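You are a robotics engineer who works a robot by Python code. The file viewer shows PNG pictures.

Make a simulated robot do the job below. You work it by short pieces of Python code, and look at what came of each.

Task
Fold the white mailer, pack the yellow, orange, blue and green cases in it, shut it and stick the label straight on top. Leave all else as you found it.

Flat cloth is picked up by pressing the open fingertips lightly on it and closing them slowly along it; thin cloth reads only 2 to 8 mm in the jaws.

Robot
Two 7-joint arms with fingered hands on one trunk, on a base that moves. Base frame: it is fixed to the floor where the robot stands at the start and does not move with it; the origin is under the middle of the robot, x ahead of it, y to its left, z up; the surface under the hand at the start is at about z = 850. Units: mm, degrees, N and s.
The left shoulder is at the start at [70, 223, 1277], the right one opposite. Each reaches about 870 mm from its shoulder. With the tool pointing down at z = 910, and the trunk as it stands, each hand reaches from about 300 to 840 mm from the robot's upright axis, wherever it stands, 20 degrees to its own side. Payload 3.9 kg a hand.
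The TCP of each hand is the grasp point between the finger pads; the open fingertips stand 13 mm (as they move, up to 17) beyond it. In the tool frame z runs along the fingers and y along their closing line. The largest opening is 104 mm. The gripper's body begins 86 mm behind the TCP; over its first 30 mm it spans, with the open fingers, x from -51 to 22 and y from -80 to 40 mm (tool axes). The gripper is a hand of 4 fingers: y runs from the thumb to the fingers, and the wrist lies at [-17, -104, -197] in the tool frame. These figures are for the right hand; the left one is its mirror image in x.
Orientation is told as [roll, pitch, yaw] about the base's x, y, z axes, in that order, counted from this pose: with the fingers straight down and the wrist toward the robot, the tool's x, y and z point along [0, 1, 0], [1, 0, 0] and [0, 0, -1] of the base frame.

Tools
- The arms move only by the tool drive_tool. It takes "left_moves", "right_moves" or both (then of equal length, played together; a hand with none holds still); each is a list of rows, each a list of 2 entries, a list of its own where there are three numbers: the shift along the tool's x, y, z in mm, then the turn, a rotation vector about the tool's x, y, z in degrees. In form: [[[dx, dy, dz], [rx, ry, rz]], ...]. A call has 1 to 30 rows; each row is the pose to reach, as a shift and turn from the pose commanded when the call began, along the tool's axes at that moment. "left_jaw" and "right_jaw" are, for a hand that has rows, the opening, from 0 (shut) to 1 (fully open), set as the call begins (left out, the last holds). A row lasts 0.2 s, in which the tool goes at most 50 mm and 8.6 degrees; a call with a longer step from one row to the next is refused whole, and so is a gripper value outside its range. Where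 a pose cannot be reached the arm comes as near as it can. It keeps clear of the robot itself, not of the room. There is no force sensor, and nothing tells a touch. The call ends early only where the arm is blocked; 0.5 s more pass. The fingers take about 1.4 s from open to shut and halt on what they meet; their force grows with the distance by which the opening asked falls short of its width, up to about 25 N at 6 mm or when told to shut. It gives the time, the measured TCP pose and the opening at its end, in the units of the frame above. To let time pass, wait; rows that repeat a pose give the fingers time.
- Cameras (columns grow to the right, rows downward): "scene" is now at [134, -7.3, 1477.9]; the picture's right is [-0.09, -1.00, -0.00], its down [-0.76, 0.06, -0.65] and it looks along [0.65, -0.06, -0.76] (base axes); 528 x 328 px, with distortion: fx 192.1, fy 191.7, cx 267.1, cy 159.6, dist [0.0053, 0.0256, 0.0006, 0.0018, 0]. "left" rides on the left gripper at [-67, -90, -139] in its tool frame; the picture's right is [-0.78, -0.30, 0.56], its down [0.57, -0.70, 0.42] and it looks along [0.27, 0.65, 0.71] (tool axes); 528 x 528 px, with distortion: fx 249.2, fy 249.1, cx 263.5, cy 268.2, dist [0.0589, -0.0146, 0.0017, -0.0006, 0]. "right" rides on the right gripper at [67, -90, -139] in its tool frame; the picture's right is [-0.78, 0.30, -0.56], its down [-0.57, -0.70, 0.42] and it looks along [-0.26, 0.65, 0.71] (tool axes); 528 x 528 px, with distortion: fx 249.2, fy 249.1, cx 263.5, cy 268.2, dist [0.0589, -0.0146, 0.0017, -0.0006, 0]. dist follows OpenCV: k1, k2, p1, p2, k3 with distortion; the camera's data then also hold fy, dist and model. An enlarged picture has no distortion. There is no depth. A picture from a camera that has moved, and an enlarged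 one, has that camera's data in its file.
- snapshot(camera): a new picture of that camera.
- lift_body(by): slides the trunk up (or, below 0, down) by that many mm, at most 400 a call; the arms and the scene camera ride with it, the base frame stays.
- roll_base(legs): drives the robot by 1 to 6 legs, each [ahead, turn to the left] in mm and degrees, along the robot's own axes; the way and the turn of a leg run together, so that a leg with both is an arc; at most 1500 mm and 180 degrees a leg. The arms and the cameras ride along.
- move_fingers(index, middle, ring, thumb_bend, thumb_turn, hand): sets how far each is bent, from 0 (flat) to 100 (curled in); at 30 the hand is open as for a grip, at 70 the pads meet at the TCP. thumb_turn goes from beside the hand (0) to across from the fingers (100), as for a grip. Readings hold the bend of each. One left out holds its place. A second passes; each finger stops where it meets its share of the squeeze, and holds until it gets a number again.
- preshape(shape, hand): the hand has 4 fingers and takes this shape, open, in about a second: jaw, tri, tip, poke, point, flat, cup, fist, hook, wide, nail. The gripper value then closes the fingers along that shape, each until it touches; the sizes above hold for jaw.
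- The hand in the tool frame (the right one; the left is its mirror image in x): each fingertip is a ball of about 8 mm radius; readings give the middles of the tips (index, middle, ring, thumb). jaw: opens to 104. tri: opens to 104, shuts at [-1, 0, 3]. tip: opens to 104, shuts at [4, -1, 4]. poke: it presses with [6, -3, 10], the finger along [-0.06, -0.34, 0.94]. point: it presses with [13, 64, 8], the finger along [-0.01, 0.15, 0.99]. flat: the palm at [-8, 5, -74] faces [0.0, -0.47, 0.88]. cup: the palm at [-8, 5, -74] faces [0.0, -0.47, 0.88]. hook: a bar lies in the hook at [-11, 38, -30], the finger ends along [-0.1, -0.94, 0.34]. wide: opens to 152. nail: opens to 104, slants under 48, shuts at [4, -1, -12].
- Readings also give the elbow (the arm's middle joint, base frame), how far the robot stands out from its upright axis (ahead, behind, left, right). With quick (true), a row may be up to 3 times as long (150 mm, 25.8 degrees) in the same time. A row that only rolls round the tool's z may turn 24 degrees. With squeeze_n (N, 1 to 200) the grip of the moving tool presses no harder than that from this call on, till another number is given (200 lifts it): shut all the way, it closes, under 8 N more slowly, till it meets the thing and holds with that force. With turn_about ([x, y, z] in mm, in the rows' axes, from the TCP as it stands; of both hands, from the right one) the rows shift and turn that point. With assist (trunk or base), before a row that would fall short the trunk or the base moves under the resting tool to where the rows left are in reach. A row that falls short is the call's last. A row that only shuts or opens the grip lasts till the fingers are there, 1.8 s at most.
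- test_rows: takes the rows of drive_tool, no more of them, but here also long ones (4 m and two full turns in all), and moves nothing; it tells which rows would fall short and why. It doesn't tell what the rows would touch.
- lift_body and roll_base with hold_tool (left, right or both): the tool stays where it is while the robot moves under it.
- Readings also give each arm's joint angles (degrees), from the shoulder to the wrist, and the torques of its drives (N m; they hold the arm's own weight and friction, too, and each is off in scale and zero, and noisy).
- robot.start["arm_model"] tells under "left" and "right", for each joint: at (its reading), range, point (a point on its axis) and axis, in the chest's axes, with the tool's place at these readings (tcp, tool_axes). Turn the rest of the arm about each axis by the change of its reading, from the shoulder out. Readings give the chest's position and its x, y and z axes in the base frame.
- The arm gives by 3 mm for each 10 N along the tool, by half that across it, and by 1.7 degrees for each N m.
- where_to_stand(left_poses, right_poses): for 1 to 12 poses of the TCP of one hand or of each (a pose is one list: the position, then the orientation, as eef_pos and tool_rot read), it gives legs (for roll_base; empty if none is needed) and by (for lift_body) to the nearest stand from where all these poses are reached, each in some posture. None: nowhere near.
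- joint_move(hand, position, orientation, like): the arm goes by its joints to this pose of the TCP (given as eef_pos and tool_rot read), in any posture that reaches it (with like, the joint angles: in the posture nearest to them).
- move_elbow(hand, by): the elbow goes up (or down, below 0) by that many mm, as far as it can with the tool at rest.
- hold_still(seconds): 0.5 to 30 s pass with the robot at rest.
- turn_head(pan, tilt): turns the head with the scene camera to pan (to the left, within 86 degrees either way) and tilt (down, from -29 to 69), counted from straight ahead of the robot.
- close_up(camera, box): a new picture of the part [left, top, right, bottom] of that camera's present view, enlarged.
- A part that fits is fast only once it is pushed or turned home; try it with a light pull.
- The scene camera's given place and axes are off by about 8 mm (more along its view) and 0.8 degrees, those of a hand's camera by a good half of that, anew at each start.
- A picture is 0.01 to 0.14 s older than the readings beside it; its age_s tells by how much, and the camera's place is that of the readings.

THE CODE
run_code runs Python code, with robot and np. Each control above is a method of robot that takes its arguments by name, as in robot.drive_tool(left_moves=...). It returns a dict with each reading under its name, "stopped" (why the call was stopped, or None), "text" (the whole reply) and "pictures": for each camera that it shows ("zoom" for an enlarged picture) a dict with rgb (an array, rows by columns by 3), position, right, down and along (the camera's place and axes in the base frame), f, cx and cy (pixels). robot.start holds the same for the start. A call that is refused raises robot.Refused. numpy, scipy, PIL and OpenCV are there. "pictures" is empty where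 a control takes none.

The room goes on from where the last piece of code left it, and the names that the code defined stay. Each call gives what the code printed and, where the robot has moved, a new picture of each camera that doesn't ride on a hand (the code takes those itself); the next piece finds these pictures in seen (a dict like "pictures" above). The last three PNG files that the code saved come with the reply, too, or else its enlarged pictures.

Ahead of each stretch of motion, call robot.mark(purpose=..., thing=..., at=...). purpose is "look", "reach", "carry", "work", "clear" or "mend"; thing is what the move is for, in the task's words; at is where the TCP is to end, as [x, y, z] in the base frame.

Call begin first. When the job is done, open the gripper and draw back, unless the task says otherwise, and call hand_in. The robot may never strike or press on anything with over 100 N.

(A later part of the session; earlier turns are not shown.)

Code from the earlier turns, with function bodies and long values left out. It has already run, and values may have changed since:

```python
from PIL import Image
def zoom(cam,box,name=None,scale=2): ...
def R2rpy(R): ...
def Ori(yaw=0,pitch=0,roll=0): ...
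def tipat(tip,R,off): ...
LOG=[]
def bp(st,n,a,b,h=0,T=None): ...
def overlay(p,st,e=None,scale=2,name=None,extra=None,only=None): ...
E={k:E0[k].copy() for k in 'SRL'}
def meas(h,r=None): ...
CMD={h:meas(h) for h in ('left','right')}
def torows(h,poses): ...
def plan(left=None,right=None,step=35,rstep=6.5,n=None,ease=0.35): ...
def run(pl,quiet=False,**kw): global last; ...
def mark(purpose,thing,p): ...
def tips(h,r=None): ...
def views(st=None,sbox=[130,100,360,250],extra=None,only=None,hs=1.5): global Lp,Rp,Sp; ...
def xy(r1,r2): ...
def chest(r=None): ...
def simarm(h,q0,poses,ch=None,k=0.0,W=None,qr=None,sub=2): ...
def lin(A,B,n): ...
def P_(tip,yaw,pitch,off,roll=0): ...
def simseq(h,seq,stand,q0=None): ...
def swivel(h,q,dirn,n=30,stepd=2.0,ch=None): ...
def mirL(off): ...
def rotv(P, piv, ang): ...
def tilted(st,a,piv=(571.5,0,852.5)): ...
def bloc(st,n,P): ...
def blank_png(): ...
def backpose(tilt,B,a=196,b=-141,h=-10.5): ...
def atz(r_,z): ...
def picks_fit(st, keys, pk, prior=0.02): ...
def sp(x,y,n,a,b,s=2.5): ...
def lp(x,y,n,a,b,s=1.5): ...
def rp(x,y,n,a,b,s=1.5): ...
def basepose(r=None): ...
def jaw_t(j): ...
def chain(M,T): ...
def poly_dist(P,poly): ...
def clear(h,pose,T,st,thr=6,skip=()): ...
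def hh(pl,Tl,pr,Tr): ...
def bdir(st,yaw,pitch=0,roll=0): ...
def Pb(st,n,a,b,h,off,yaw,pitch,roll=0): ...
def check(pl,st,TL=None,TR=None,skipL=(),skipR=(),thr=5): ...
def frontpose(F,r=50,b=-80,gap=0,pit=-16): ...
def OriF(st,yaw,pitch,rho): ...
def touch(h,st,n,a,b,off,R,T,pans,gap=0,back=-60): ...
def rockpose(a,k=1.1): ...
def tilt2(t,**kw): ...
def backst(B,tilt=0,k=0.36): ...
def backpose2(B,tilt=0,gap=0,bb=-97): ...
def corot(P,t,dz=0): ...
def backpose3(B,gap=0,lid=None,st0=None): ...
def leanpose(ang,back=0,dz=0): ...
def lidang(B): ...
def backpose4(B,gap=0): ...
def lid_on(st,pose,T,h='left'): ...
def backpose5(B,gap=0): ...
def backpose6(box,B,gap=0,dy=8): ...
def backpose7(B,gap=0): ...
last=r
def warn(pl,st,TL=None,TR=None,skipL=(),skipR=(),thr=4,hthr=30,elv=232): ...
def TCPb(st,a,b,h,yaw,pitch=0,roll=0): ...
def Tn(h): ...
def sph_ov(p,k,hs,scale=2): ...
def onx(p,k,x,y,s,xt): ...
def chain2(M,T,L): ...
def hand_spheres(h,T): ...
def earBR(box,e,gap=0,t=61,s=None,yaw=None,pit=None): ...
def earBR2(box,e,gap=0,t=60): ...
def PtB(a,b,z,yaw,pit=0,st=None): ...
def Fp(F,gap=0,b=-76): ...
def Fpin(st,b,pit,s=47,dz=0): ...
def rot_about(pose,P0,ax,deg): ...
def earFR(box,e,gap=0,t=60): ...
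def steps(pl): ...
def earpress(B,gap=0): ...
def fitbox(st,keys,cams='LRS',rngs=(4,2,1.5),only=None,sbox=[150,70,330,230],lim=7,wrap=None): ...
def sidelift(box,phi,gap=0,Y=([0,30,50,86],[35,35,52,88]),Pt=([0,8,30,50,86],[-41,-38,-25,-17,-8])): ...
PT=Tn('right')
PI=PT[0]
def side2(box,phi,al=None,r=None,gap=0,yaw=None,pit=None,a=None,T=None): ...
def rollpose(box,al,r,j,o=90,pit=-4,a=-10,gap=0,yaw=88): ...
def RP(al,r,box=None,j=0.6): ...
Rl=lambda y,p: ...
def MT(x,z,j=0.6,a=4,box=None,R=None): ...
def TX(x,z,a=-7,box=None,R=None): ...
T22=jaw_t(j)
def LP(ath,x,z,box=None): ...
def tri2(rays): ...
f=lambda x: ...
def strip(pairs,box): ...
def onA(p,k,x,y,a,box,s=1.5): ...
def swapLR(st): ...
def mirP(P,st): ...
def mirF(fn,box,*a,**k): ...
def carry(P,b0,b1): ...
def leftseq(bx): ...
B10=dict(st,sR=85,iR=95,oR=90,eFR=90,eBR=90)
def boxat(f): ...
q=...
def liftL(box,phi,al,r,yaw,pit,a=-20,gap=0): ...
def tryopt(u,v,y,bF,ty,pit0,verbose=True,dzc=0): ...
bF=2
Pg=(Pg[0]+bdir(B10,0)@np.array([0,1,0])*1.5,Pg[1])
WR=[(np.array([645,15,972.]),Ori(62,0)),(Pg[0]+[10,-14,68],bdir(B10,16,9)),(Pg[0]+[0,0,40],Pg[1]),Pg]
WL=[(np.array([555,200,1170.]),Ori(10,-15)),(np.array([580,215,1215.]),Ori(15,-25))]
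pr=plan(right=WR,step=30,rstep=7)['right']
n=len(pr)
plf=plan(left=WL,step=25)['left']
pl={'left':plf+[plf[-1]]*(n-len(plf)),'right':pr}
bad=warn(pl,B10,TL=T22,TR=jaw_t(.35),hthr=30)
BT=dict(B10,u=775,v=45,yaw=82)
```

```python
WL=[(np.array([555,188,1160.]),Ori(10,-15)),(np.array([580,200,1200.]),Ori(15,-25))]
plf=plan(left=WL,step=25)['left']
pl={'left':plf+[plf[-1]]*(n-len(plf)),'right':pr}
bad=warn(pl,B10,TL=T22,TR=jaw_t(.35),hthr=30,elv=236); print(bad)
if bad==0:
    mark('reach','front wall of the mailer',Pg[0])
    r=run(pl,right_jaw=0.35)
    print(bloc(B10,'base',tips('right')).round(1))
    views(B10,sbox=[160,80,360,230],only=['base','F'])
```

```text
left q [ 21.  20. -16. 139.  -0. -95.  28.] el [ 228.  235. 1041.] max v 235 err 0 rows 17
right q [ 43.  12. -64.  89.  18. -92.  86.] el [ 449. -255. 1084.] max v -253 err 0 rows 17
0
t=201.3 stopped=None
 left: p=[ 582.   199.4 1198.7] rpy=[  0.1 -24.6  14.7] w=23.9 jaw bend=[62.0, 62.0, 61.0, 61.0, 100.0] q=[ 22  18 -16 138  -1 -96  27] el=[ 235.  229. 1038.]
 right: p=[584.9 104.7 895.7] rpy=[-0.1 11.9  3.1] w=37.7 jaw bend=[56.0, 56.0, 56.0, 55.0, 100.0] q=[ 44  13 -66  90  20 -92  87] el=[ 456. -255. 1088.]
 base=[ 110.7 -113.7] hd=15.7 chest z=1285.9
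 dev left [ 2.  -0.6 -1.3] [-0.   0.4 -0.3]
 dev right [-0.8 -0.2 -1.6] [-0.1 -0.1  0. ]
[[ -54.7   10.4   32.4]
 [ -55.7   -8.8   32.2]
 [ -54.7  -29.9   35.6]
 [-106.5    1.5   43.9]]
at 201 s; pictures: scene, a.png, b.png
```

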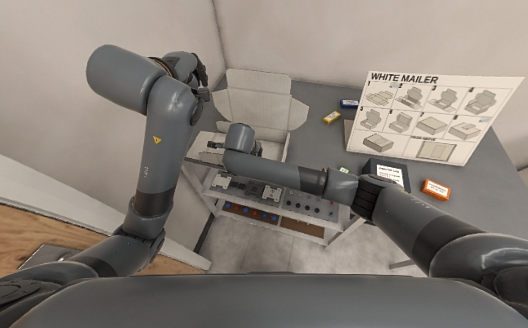

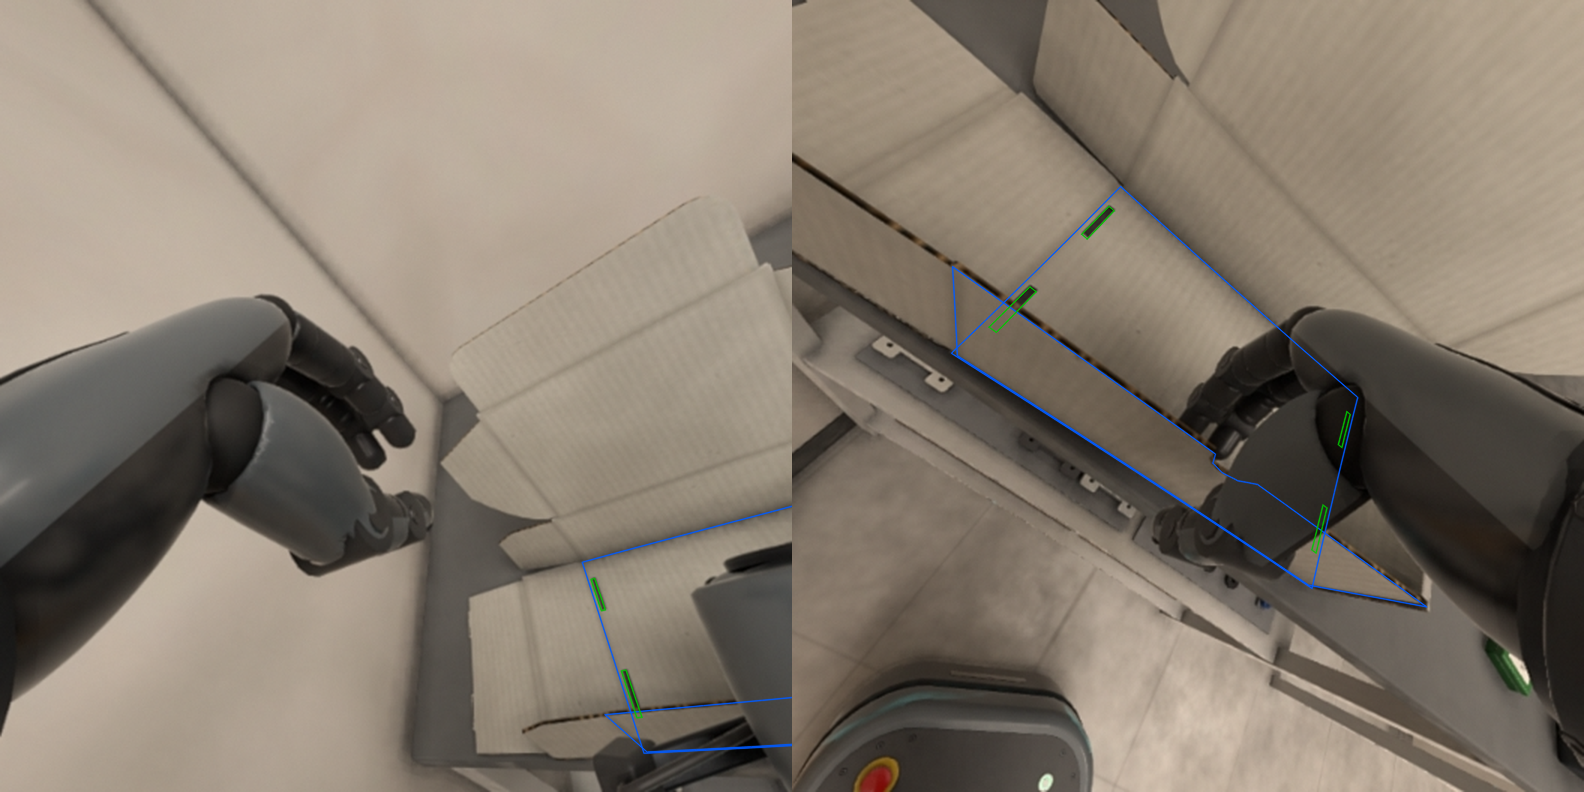

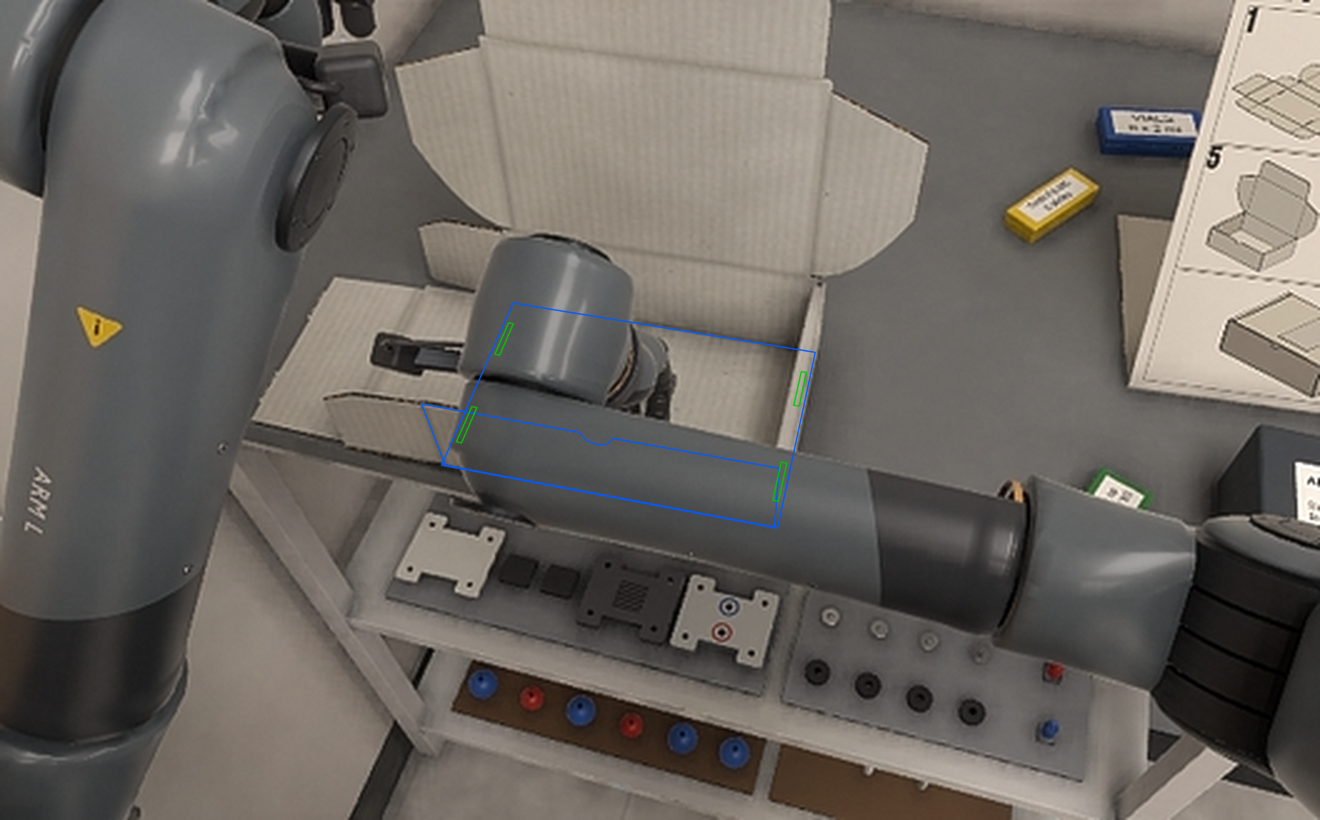

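```python
YB1=zoom('scene',[305,85,365,130]); overlay(YB1,None,E['S'],2.5,'b.png')
OR1=zoom('scene',[405,168,465,208]); overlay(OR1,None,E['S'],2,'a.png')
mark('reach','front wall of the mailer',Pg[0])
r=run({'right':[CMD['right']]},right_jaw=0.0)
print(last['right_fingertips'],bloc(B10,'base',tips('right')).round(1))
```

```text
t=203.7 stopped=None
 left: p=[ 582.1  199.6 1198.5] rpy=[  0.1 -24.5  14.6] w=23.9 jaw bend=[62.0, 62.0, 61.0, 61.0, 100.0] q=[ 22  18 -16 138  -1 -96  26] el=[ 235.  229. 1038.]
 right: p=[585.5 105.6 898.2] rpy=[ 0.  11.9  3.3] w=0.0 jaw bend=[71.0, 71.0, 71.0, 67.0, 100.0] q=[ 44  13 -66  90  20 -92  87] el=[ 455. -256. 1090.]
 base=[ 110.7 -113.7] hd=15.7 chest z=1285.8
 dev right [-0.2  0.8  0.9] [ 0.  -0.1  0.2]
[[6.7, 3.3, 3.6], [-10.3, 4.0, 2.9], [-28.7, 2.5, 0.5], [0.3, -11.4, 2.3]] [[-76.6   9.4  38.9]
 [-75.7  -7.4  39.4]
 [-76.6 -25.5  42. ]
 [-90.5   3.   43.1]]
at 204 s; pictures: scene, b.png, a.png
```

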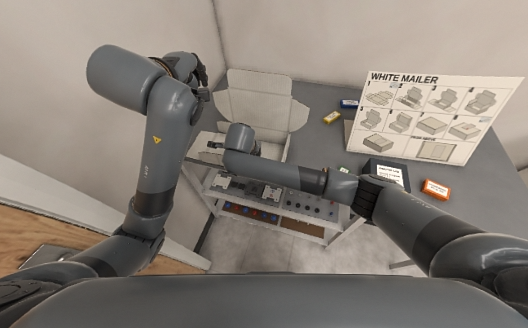

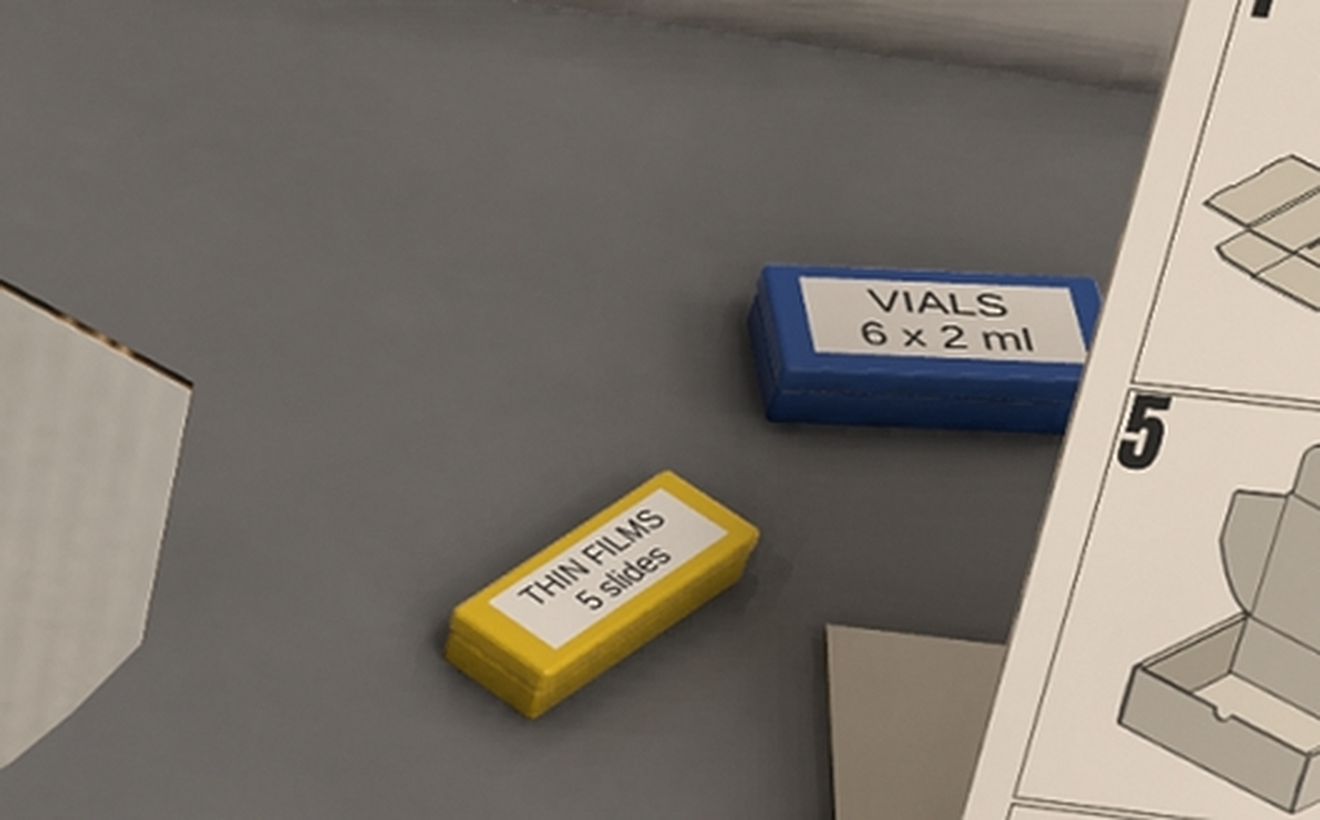

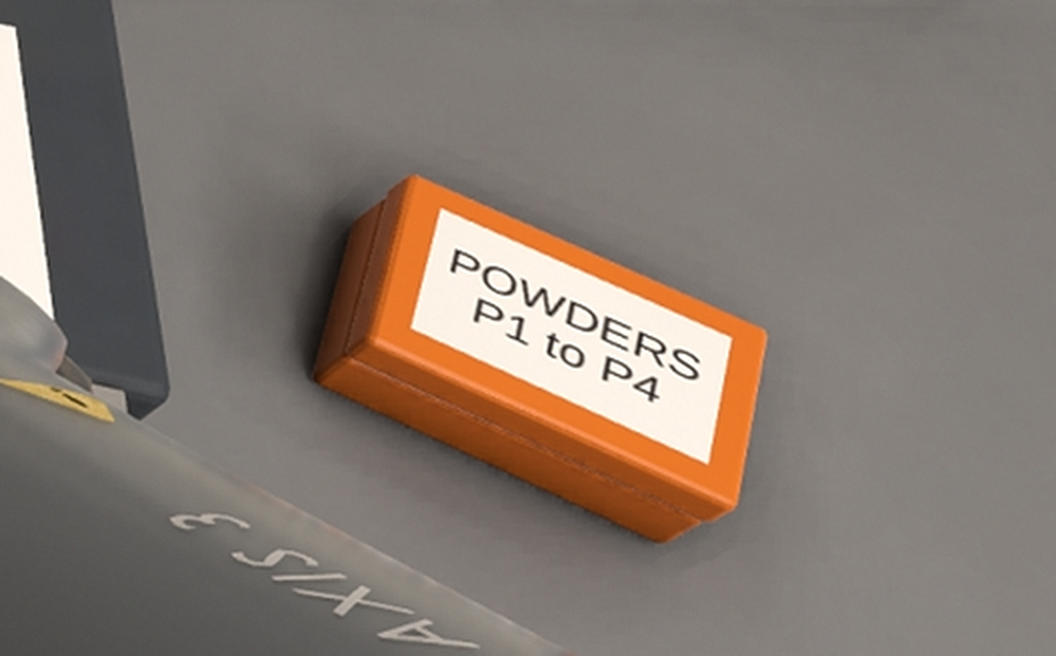

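```python
N=17; ff=np.arange(1,N+1)/N; ff=0.6*ff+0.4*(3*ff**2-2*ff**3)
Cs=[carry(Pg,B10,boxat(f_)) for f_ in ff]
Cs=[(P[0]+[0,0,0.5],P[1]) for P in Cs]
Pe=Cs[-1]; Cs+=[(Pe[0]+[0,0,-3],Pe[1]),(Pe[0]+[0,0,-6],Pe[1])]
pl={'right':Cs}; steps(pl)
print(robot.test_rows(right_moves=torows('right',Cs))['text'][:100])
mark('carry','white mailer',Cs[-1][0])
r=run(pl); print(last['right_joint torques'],last['right_fingertips'])
st=fitbox(dict(BT),['u','v','yaw','B','lid'],only=['base','F','B','lid','tuck','dR','dL','oL','iL','oR','eFL','eBL'],sbox=[170,60,340,210],rngs=(10,5,2),lim=10)
views(st,sbox=[170,60,340,210],only=['base','F','B','lid','tuck','dR','dL','iL','oR','eFL','eBL'])
```

```text
right max step 16.4 5.6
every row is in reach
right fingertips at the last pose, as now bent (base frame): [[712.0, -256.0, 
t=207.8 stopped=None
 left: p=[ 581.3  199.6 1199.9] rpy=[  0.1 -24.6  14.7] w=23.9 jaw bend=[62.0, 62.0, 61.0, 61.0, 100.0] q=[ 22  18 -16 138  -1 -96  27] el=[ 235.  227. 1035.]
 right: p=[763.1 -34.3 897.1] rpy=[ 0.1 11.5 81.9] w=0.0 jaw bend=[70.0, 71.0, 72.0, 67.0, 100.0] q=[ 56  34 -58  69  77 -61 -29] el=[ 516. -330. 1173.]
 base=[ 110.7 -113.7] hd=15.7 chest z=1286.7
 dev right [ 1.2 -0.4  5.3] [ 0.5  0.  -0.1]
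[15.46, 4.21, 6.09, 2.86, -0.39, -0.02, 0.19] [[6.9, 3.7, 3.7], [-10.7, 2.6, 2.8], [-30.0, 0.8, -0.5], [0.6, -9.0, 2.2]]
{'u': 784.2, 'v': 41.0, 'yaw': 75.4, 'B': 83.8, 'lid': 0.9} [86, 93, 148] 0.3
at 208 s; pictures: scene, a.png, b.png
```

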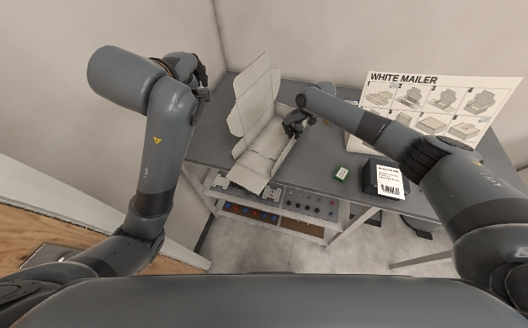

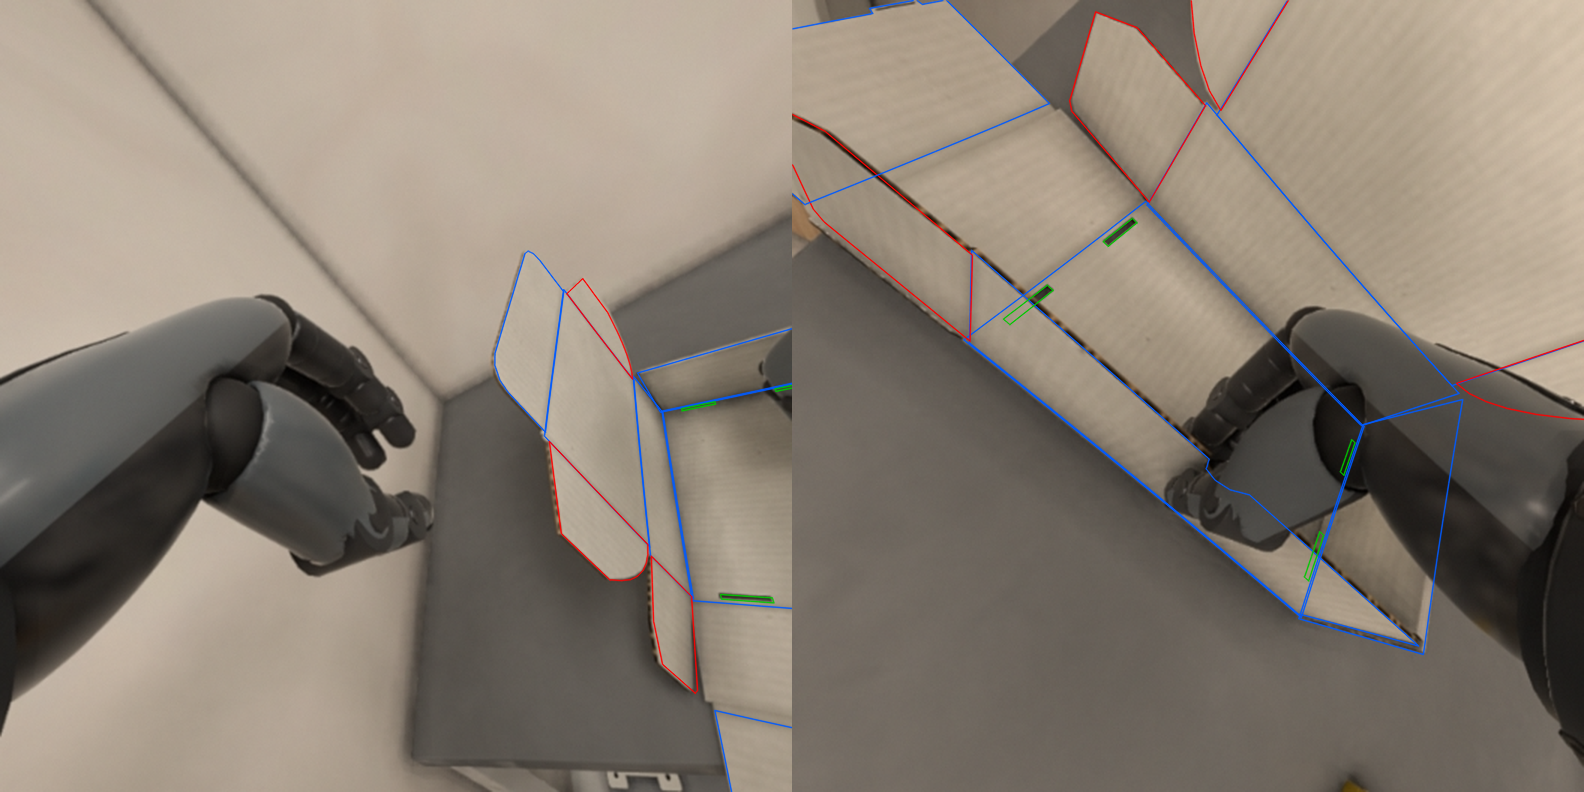

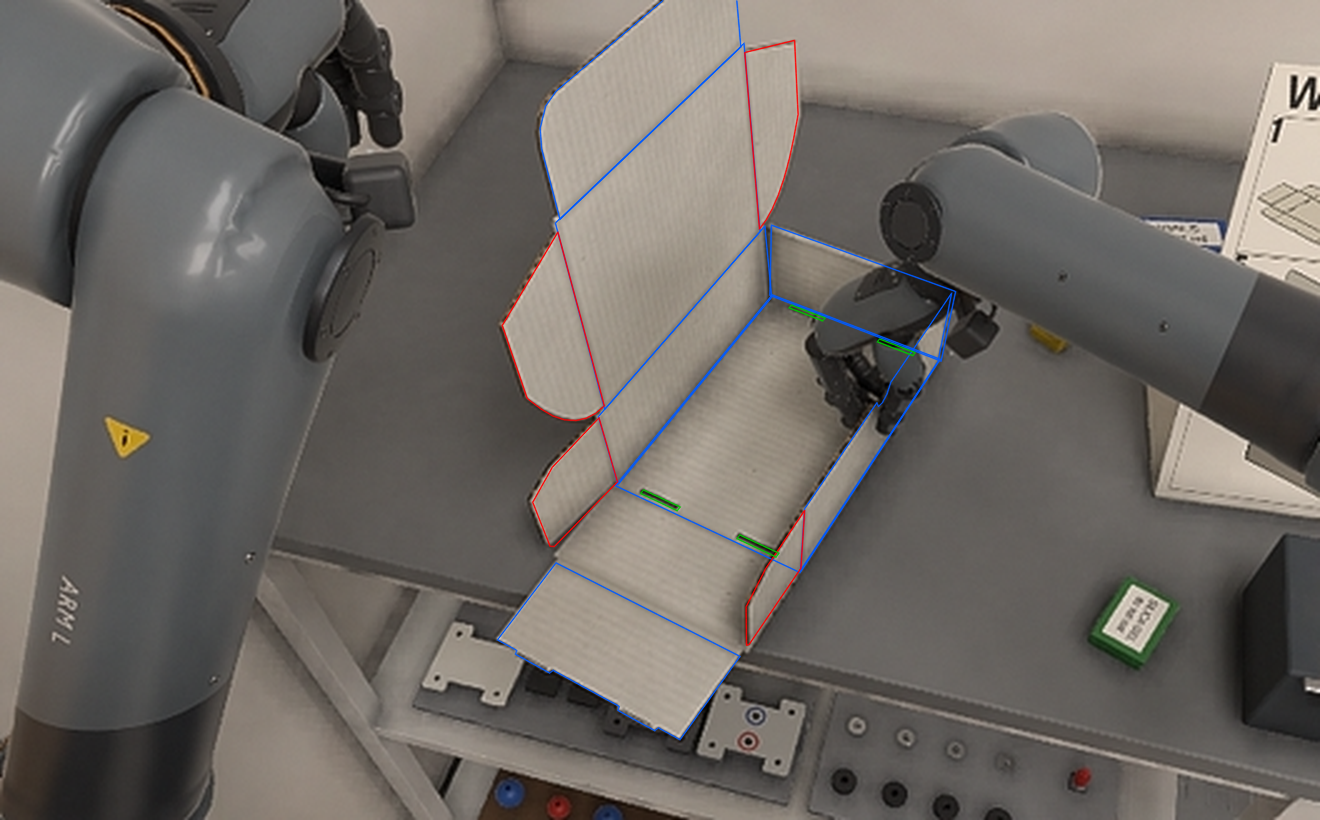

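```python
z=zoom('scene',[265,88,295,110]); im=z['rgb'].astype(float); Image.fromarray(np.clip((im/im.max())**0.7*255,0,255).astype(np.uint8)).resize((1056,int(1056*im.shape[0]/im.shape[1])),Image.LANCZOS).save('a.png')
st=fitbox(st,['u','v','yaw','B','lid','eFL','eBL','dL','dR','oL','iL'],only=['base','F','B','lid','tuck','dR','dL','oL','iL','oR','eFL','eBL'],sbox=[170,60,340,210],rngs=(3,1.5),lim=6)
B11=dict(st)
PIL_=PI*[-1,1,1]
def earL(box,nm,e,s,t,ty,pit,gap=0):
    sw=swapLR(dict(box,**{nm:e})); n=nm[:-1]+'R'; R=bdir(sw,-(ty-box['yaw']),pit)
    P,w=touch('right',sw,n,(80+s) if 'B' in nm else (-80.5-s),-120.7-t,PI,R,PT,(n,),gap,back=-40)
    return mirP(P,box),w,swapLR(sw)
def mincl(P,s,skip,T=PT):
    c=clear('left',P,T,s,30,skip); v={k:float(x.split(':')[1]) for k,x in c.items()}
    k=min(v,key=v.get) if v else None
    return (v[k],k+'/'+c[k]) if v else (30,'')
TRh=np.array(last['right_fingertips']); PRh=meas('right')
for nm,box in (('eBL',B11),('eFL',dict(B11,eBL=85))):
    for ty,pit,s in [(0,5,45),(10,5,45),(0,10,48),(10,0,35),(0,0,30)]:
        out=[]
        for e in (0,20,45,70,90,120,145,162):
            P,w,s_=earL(box,nm,e,s,60,ty,pit); out.append(f"{w.split(':')[1]} {mincl(P,s_,(nm,))[1]}")
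        print(nm,ty,pit,s,out,hh(P,PT,PRh,TRh))
```

```text
{'u': 784.1, 'v': 41.1, 'yaw': 75.4, 'B': 84.3, 'lid': 0.2, 'eFL': -1.1, 'eBL': -7.2, 'dL': 0.5, 'dR': 8.8, 'oL': 0.2, 'iL': -0.6} [96, 103, 163] 0.24
eBL 0 5 45 ['idx2 dL/palm:16', 'idx2 dL/palm:17', 'idx2 dL/rng1:16', 'idx2 dL/palm:11', 'idx2 dL/palm:16', 'idx2 dL/palm:13', 'idx2 lid/palm:-2', 'idx2 lid/palm:-15'] idx1-idx1:87
eBL 10 5 45 ['idx2 dL/palm:16', 'idx2 dL/palm:20', 'idx2 dL/rng1:23', 'idx2 dL/palm:20', 'idx2 dL/palm:23', 'idx2 dL/palm:20', 'idx2 dL/palm:5', 'idx2 lid/palm:-10'] idx1-idx1:85
eBL 0 10 48 ['idx2 dL/palm:8', 'idx2 dL/palm:8', 'idx2 dL/rng1:8', 'idx2 dL/palm:7', 'idx2 dL/palm:14', 'idx2 dL/palm:11', 'idx2 lid/palm:-3', 'idx2 lid/palm:-16'] idx1-idx1:85
eBL 10 0 35 ['th3 dL/palm:27', 'idx2 oL/idx3:28', 'idx2 ', 'idx2 dL/rng1:29', 'idx2 dL/palm:27', 'idx3 dL/palm:22', 'idx3 dL/palm:7', 'rng1 dL/palm:-3'] idx1-idx1:84
eBL 0 0 30 ['idx2 table/idx3:22', 'idx2 oL/idx3:23', 'idx2 oL/idx3:25', 'idx2 dL/palm:21', 'idx3 dL/palm:18', 'idx3 dL/palm:14', 'idx3 dL/palm:-1', 'rng1 lid/palm:-1'] idx1-idx1:82
eFL 0 5 45 ['idx2 ', 'idx2 ', 'idx2 ', 'idx2 ', 'idx2 eBL/idx2:19', 'idx2 eBL/mid1:15', 'idx2 F/th2:16', 'th3 F/th2:4'] idx2-idx1:38
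eFL 10 5 45 ['idx2 ', 'idx2 ', 'idx2 ', 'idx2 ', 'idx2 eBL/idx2:20', 'idx2 eBL/mid1:20', 'idx2 F/th2:9', 'th3 F/th2:1'] idx2-idx1:39
eFL 0 10 48 ['idx2 ', 'idx2 ', 'idx2 ', 'idx2 ', 'idx2 eBL/idx2:19', 'idx2 eBL/mid1:19', 'idx2 F/th2:20', 'idx2 F/th2:8'] idx1-idx1:34
eFL 10 0 35 ['idx2 oL/idx3:28', 'idx2 oL/idx3:27', 'idx2 oL/idx3:27', 'idx3 oL/idx3:27', 'idx2 eBL/idx3:19', 'idx2 eBL/rng1:16', 'idx2 F/th2:5', 'th2 F/th2:0'] idx2-idx1:46
eFL 0 0 30 ['idx2 oL/idx3:23', 'idx2 oL/idx3:22', 'idx2 oL/idx3:22', 'idx2 oL/idx3:22', 'idx3 eBL/idx2:18', 'idx2 eBL/rng1:8', 'idx2 eBL/rng1:5', 'th2 F/th2:1'] idx2-idx2:43
at 208 s; pictures: a.png
```

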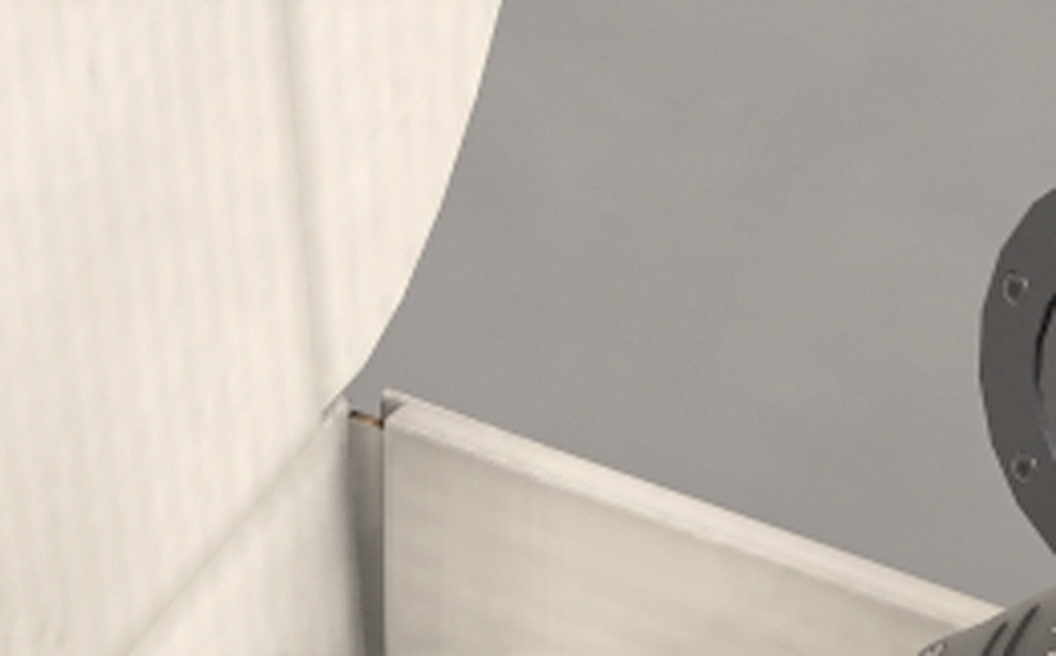

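```python
z=zoom('scene',[266,88,296,112]) if False else zoom('scene',[264,106,296,132]); im=z['rgb'].astype(float); Image.fromarray(np.clip((im/im.max())**0.7*255,0,255).astype(np.uint8)).resize((1056,int(1056*im.shape[0]/im.shape[1])),Image.LANCZOS).save('a.png')
def earL(box,nm,e,s,t,ty,pit,rl=0,gap=0):
    sw=swapLR(dict(box,**{nm:e})); n=nm[:-1]+'R'; R=bdir(sw,-(ty-box['yaw']),pit,-rl)
    P,w=touch('right',sw,n,(80+s) if 'B' in nm else (-80.5-s),-120.7-t,PI,R,PT,(n,),gap,back=-40)
    return mirP(P,box),w,swapLR(sw)
for ty,pit,rl,s in [(15,0,0,32),(25,0,0,32),(25,-3,8,30),(15,0,10,32),(20,0,10,32),(15,0,15,32),(30,-5,0,25)]:
    out=[]
    for e in (120,145,163):
        P,w,s_=earL(B11,'eBL',e,s,60,ty,pit,rl); out.append(f"{w.split(':')[1]} {mincl(P,s_,('eBL',))[1]}")
    print(ty,pit,rl,s,out,hh(P,PT,PRh,TRh),R2rpy(P[1]).round())
box=dict(B11,eBL=85)
for ty,pit,rl,s in [(-8,5,0,45),(-8,0,0,35),(-15,0,0,35),(0,5,-8,45),(-5,3,-8,40),(-5,8,-5,48)]:
    out=[]
    for e in (90,120,145,163):
        P,w,s_=earL(box,'eFL',e,s,60,ty,pit,rl); out.append(f"{w.split(':')[1]} {mincl(P,s_,('eFL',))[1]}")
    print(ty,pit,rl,s,out,hh(P,PT,PRh,TRh),R2rpy(P[1]).round())
```

```text
15 0 0 32 ['idx3 dL/palm:27', 'idx3 dL/palm:12', 'rng1 dL/palm:-2'] palm-palm:83 [ 0.  0. 15.]
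25 0 0 32 ['idx3 base/idx3:30', 'idx3 dL/palm:21', 'idx3 dL/palm:5'] cam-cam:67 [ 0.  0. 25.]
25 -3 8 30 ['idx3 base/idx3:28', 'idx3 base/idx3:26', 'idx3 B/rng1:15'] cam-cam:56 [ 8. -3. 25.]
15 0 10 32 ['idx3 base/idx3:30', 'idx3 dL/rng1:22', 'idx3 lid/rng1:6'] palm-palm:70 [10.  0. 15.]
20 0 10 32 ['idx3 base/idx3:30', 'idx3 dL/rng1:26', 'idx3 B/rng1:11'] cam-cam:61 [10.  0. 20.]
15 0 15 32 ['idx3 base/idx3:30', 'idx3 dL/rng1:26', 'idx3 lid/rng1:10'] palm-palm:64 [15.  0. 15.]
30 -5 0 25 ['idx3 base/idx3:23', 'idx3 base/idx3:21', 'idx3 dL/rng1:15'] cam-cam:62 [ 0. -5. 30.]
-8 5 0 45 ['idx2 eBL/idx2:19', 'idx2 eBL/rng1:12', 'idx2 eBL/rng1:16', 'idx2 F/th2:8'] idx2-idx1:37 [ 0.  5. -8.]
-8 0 0 35 ['idx3 eBL/idx2:19', 'idx2 eBL/rng1:4', 'idx2 eBL/rng2:5', 'idx2 F/th2:5'] idx2-idx2:40 [ 0.  0. -8.]
-15 0 0 35 ['idx2 eBL/idx2:18', 'idx2 eBL/rng1:-1', 'idx2 eBL/rng2:3', 'idx2 F/th2:11'] idx2-idx2:40 [  0.   0. -15.]
0 5 -8 45 ['idx2 eBL/idx2:17', 'idx3 eBL/mid1:10', 'idx3 eBL/rng1:9', 'idx3 F/th2:5'] idx2-idx2:37 [-8.  5. -0.]
-5 3 -8 40 ['idx2 eBL/idx2:17', 'idx3 eBL/mid1:4', 'idx3 eBL/rng1:4', 'idx3 F/th2:6'] idx2-idx2:38 [-8.  3. -5.]
-5 8 -5 48 ['idx2 eBL/idx2:18', 'idx2 eBL/rng1:12', 'idx2 eBL/rng1:16', 'idx2 F/th2:10'] idx2-idx1:35 [-5.  8. -5.]
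at 208 s; pictures: a.png
```

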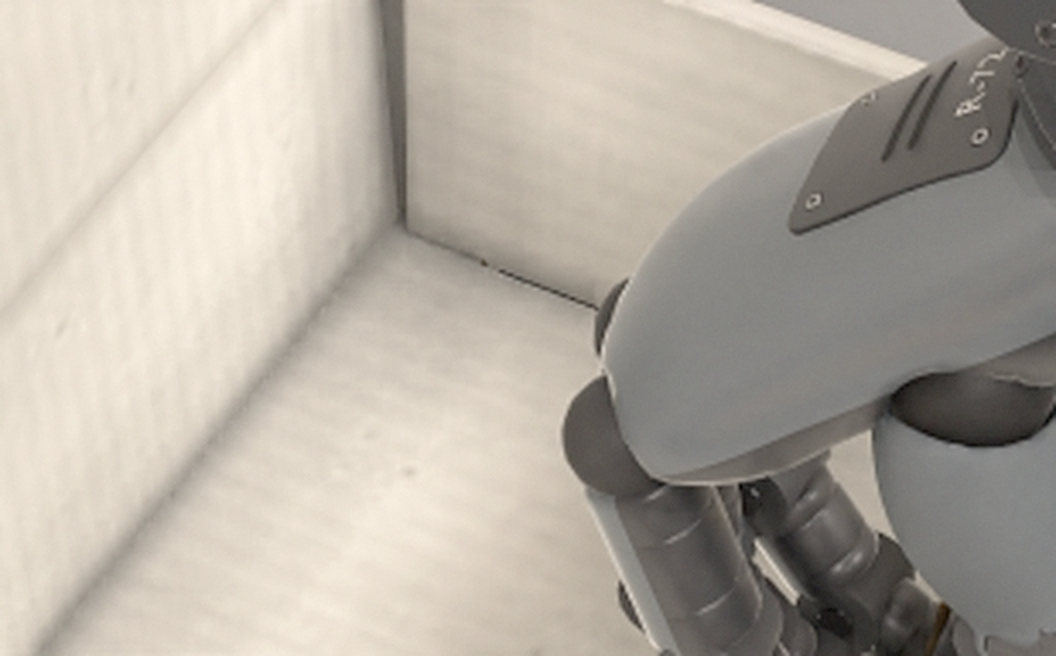

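```python
def eB(box,e,gap=0):
    I=lambda y:np.interp(e,[0,90,165],y)
    return earL(box,'eBL',e,I([33,32,29]),60,I([10,14,27]),I([0,0,-3]),I([0,0,9]),gap)
def eF(box,e,gap=0):
    I=lambda y:np.interp(e,[0,90,165],y)
    return earL(box,'eFL',e,I([42,46,48]),60,I([4,0,-6]),I([3,7,8]),I([0,-2,-5]),gap)
S0=eB(B11,-7,gap=9)[0]; print(S0[0].round())
W=[(np.array([548,203,1130.]),Ori(13,-14)),(S0[0]+[-16,4,115],Ori(10,-2)),(S0[0]+[-4,1,45],S0[1]),S0]
pl=plan(left=W,step=32)
bad=warn(pl,B11,TL=PT,thr=8,elv=238); print(bad)
o=simarm('left',last['left_joint angles'],pl['left'],k=0.01,sub=1); print([x[1].round().tolist() for x in o[::2]])
es=[5,20,36,52,68,84,100,116,132,146,158,165]
arc=[eB(B11,e,gap=-1) for e in es]
for e,(P,w,s_) in zip(es,arc): print(e,P[0].round(),w,mincl(P,s_,('eBL',))[1],hh(P,PT,PRh,TRh))
```

```text
[584. 215. 883.]
left q [  3.  18. -21. 108.   5. -69.  22.] el [ 137.  209. 1011.] max v 226 err 0 rows 13
0
[[217.0, 226.0, 1034.0], [190.0, 223.0, 1024.0], [168.0, 221.0, 1018.0], [156.0, 221.0, 1017.0], [149.0, 218.0, 1015.0], [143.0, 213.0, 1012.0], [137.0, 209.0, 1011.0]]
5 [568. 180. 887.] eBR:idx2 oL/idx3:25 idx1-idx1:197
20 [564. 161. 889.] eBR:idx2 oL/idx3:25 idx1-palm:186
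36 [565. 142. 890.] eBR:idx2 oL/idx3:27 idx1-palm:172
52 [572. 124. 892.] eBR:idx2 oL/idx3:28 idx1-palm:155
68 [583. 109. 893.] eBR:idx2 oL/idx3:29 idx1-palm:138
84 [597.  98. 893.] eBR:idx2 oL/idx3:30 idx1-palm:121
100 [614.  90. 893.] eBR:idx3 base/idx3:30 idx1-palm:104
116 [631.  86. 891.] eBR:idx3 base/idx3:29 idx1-palm:90
132 [648.  86. 890.] eBR:idx3 base/idx3:27 palm-palm:77
146 [662.  90. 888.] eBR:idx3 base/idx3:26 cam-cam:63
158 [672.  96. 886.] eBR:idx3 B/rng1:20 cam-cam:54
165 [677. 101. 885.] eBR:idx3 B/idx3:15 cam-cam:50
at 208 s; pictures: none, as the robot has not moved
```

```python
mark('reach','left back ear of the mailer',S0[0])
r=robot.preshape(shape='point',hand='left'); LOG.append(r); last=r
print(np.array(r['left_fingertips']).round(1).tolist())
r=run(pl)
print(bloc(B11,'eBL',tips('left')[0]).round(1))
views(B11,sbox=[170,90,340,210],only=['base','F','B','dL','iL','eFL','eBL'])
```

```text
[[-13.2, 65.1, -0.8], [11.0, -6.8, -53.2], [29.4, -9.9, -54.9], [-21.3, 32.9, -27.2]]
t=212.7 stopped=None
 left: p=[584.5 215.8 882.1] rpy=[-0.1  0.  10.1] w=0.0 point bend=[29.0, 100.0, 100.0, 100.0, 87.0] q=[  3  16 -20 108   5 -70  20] el=[ 138.  203. 1009.]
 right: p=[763.  -34.1 897.1] rpy=[ 0.1 11.5 81.8] w=0.0 jaw bend=[71.0, 71.0, 72.0, 67.0, 100.0] q=[ 56  34 -58  69  77 -61 -28] el=[ 515. -328. 1170.]
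 base=[ 110.7 -113.7] hd=15.7 chest z=1286.5
 dev left [ 0.7  0.5 -1.2] [-0.1 -0.   0.1]
[[113.  177.4 -42.7]]
at 213 s; pictures: scene, a.png, b.png
```

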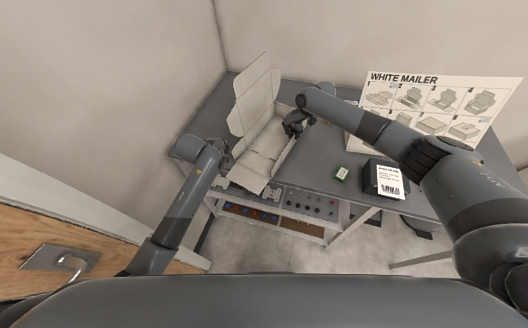

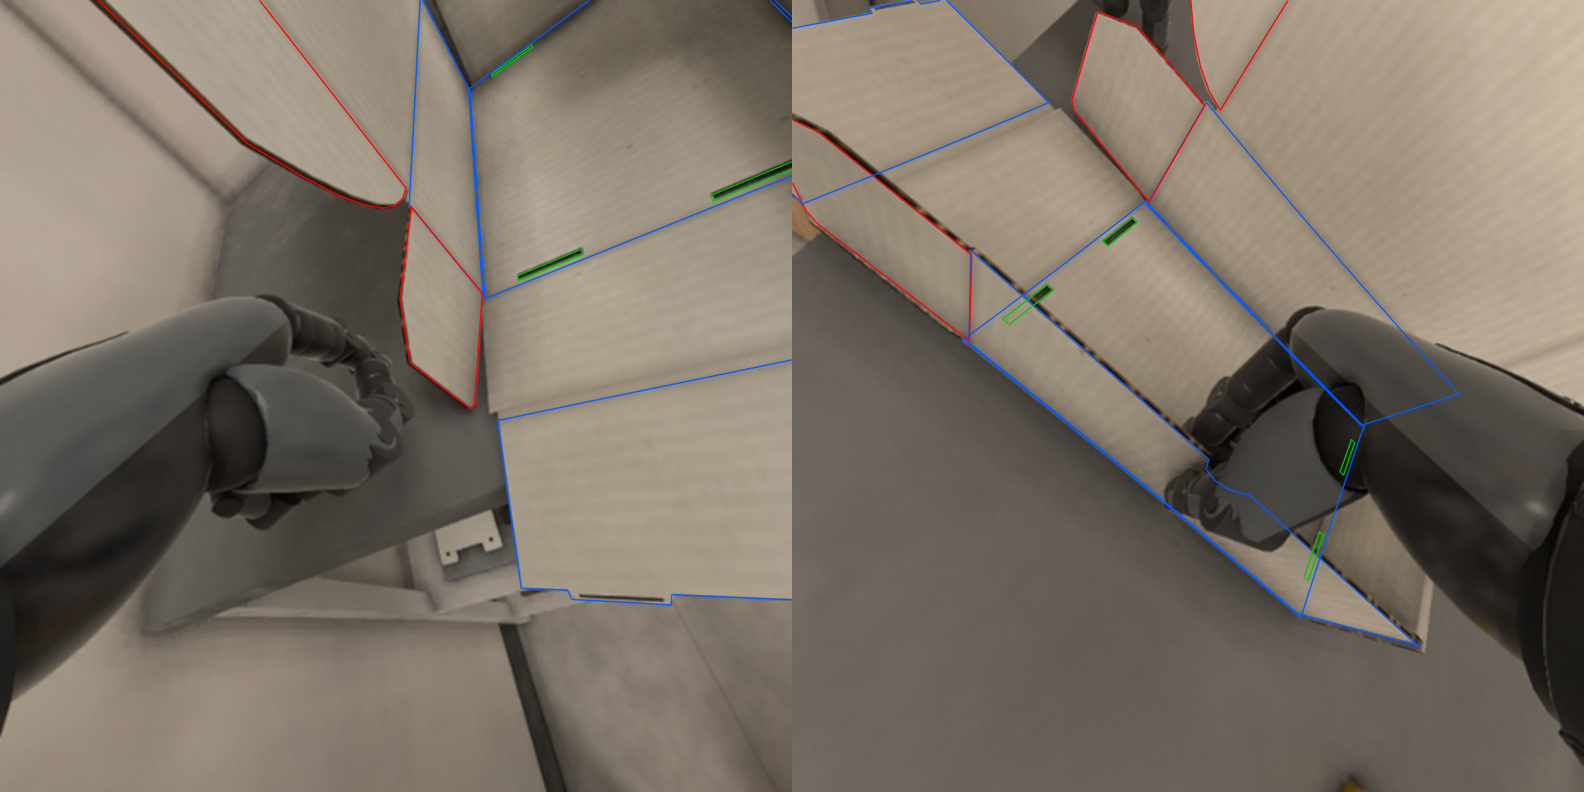

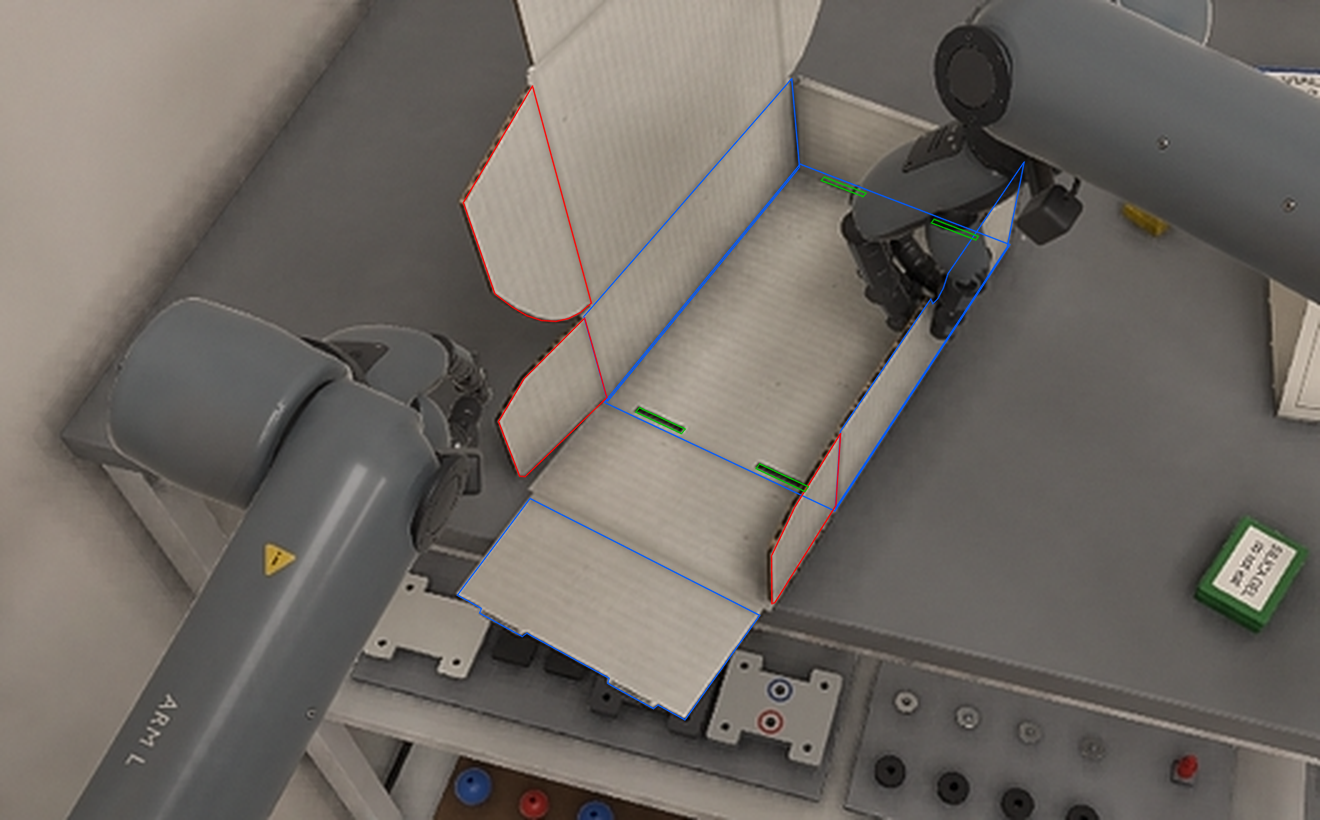

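```python
PT_R,PI_R=PT.copy(),PI.copy()
PT=mirL(np.array(last['left_fingertips'])); PI=PT[0].copy(); print(PT.round(1).tolist())
es=[2,18,35,52,68,84,100,116,132,146,157,165]
arc=[eB(B11,e,gap=-1) for e in es]
for e,(P,w,s_) in zip(es,arc): print(e,P[0].round(),w,mincl(P,s_,('eBL',),PT)[1],hh(P,PT,PRh,TRh),bloc(s_,'eBL',P[0]+P[1]@(PI*[-1,1,1])).round()[0])
pl={'left':lin(CMD['left'],arc[0][0],2)+[a[0] for a in arc[1:]]}; steps(pl)
ok=all(mincl(P,s_,('eBL',),PT)[0]>5 for P,w,s_ in arc)
if ok and warn(pl,None,TL=PT,thr=8)==0:
    mark('work','left back ear of the mailer',arc[-1][0][0])
    r=run(pl)
    views(dict(B11,eBL=165),sbox=[170,90,340,210],only=['base','F','B','dL','iL','eFL','eBL'])
```

```text
[[13.1, 63.4, 0.0], [-10.7, -7.0, -56.3], [-30.0, -10.3, -62.4], [19.0, 30.3, -25.9]]
2 [566. 183. 886.] eBR:idx2 table/idx3:25 idx1-idx1:200 [113. 181. -16.]
18 [561. 164. 887.] eBR:idx2 oL/idx3:25 idx1-palm:190 [113. 181. -14.]
35 [562. 142. 889.] eBR:idx2 oL/idx3:27 idx1-palm:174 [113. 181. -11.]
52 [569. 123. 891.] eBR:idx2 oL/idx3:29 idx1-palm:157 [112. 181.  -9.]
68 [580. 108. 892.] eBR:idx2 oL/idx3:29 idx1-palm:139 [112. 181.  -8.]
84 [594.  97. 892.] eBR:idx3 oL/idx3:30 idx1-palm:123 [112. 181.  -8.]
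100 [610.  89. 892.] eBR:idx3 base/idx3:30 idx1-palm:106 [112. 181.  -8.]
116 [627.  85. 890.] eBR:idx3 base/idx3:29 idx1-palm:92 [111. 181.  -8.]
132 [645.  85. 889.] eBR:idx3 base/idx3:27 palm-palm:79 [110. 181.  -8.]
146 [658.  89. 887.] eBR:idx3 base/idx3:26 cam-cam:65 [110. 181.  -8.]
157 [668.  95. 885.] eBR:idx3 B/idx3:22 cam-cam:56 [109. 181.  -8.]
165 [674.  99. 884.] eBR:idx3 B/idx3:15 cam-cam:52 [109. 181.  -8.]
left max step 21.7 3.5
left q [ 21.  -2. -34.  80. -26. -78.  50.] el [ 247.  122. 1026.] max v 194 err 0 rows 13
t=216.2 stopped=None
 left: p=[673.  100.3 883.3] rpy=[ 8.9 -3.  27.1] w=0.0 point bend=[29.0, 100.0, 100.0, 100.0, 87.0] q=[ 30  13 -49  83  -9 -82  64] el=[ 273.  192. 1049.]
 right: p=[763.  -34.2 897. ] rpy=[ 0.1 11.5 81.8] w=0.0 jaw bend=[71.0, 71.0, 72.0, 67.0, 100.0] q=[ 56  34 -58  69  77 -61 -28] el=[ 519. -334. 1169.]
 base=[ 110.7 -113.7] hd=15.7 chest z=1287.1
 dev left [-0.7  0.8 -0.7] [-0.1 -0.   0.1]
at 216 s; pictures: scene, a.png, b.png
```

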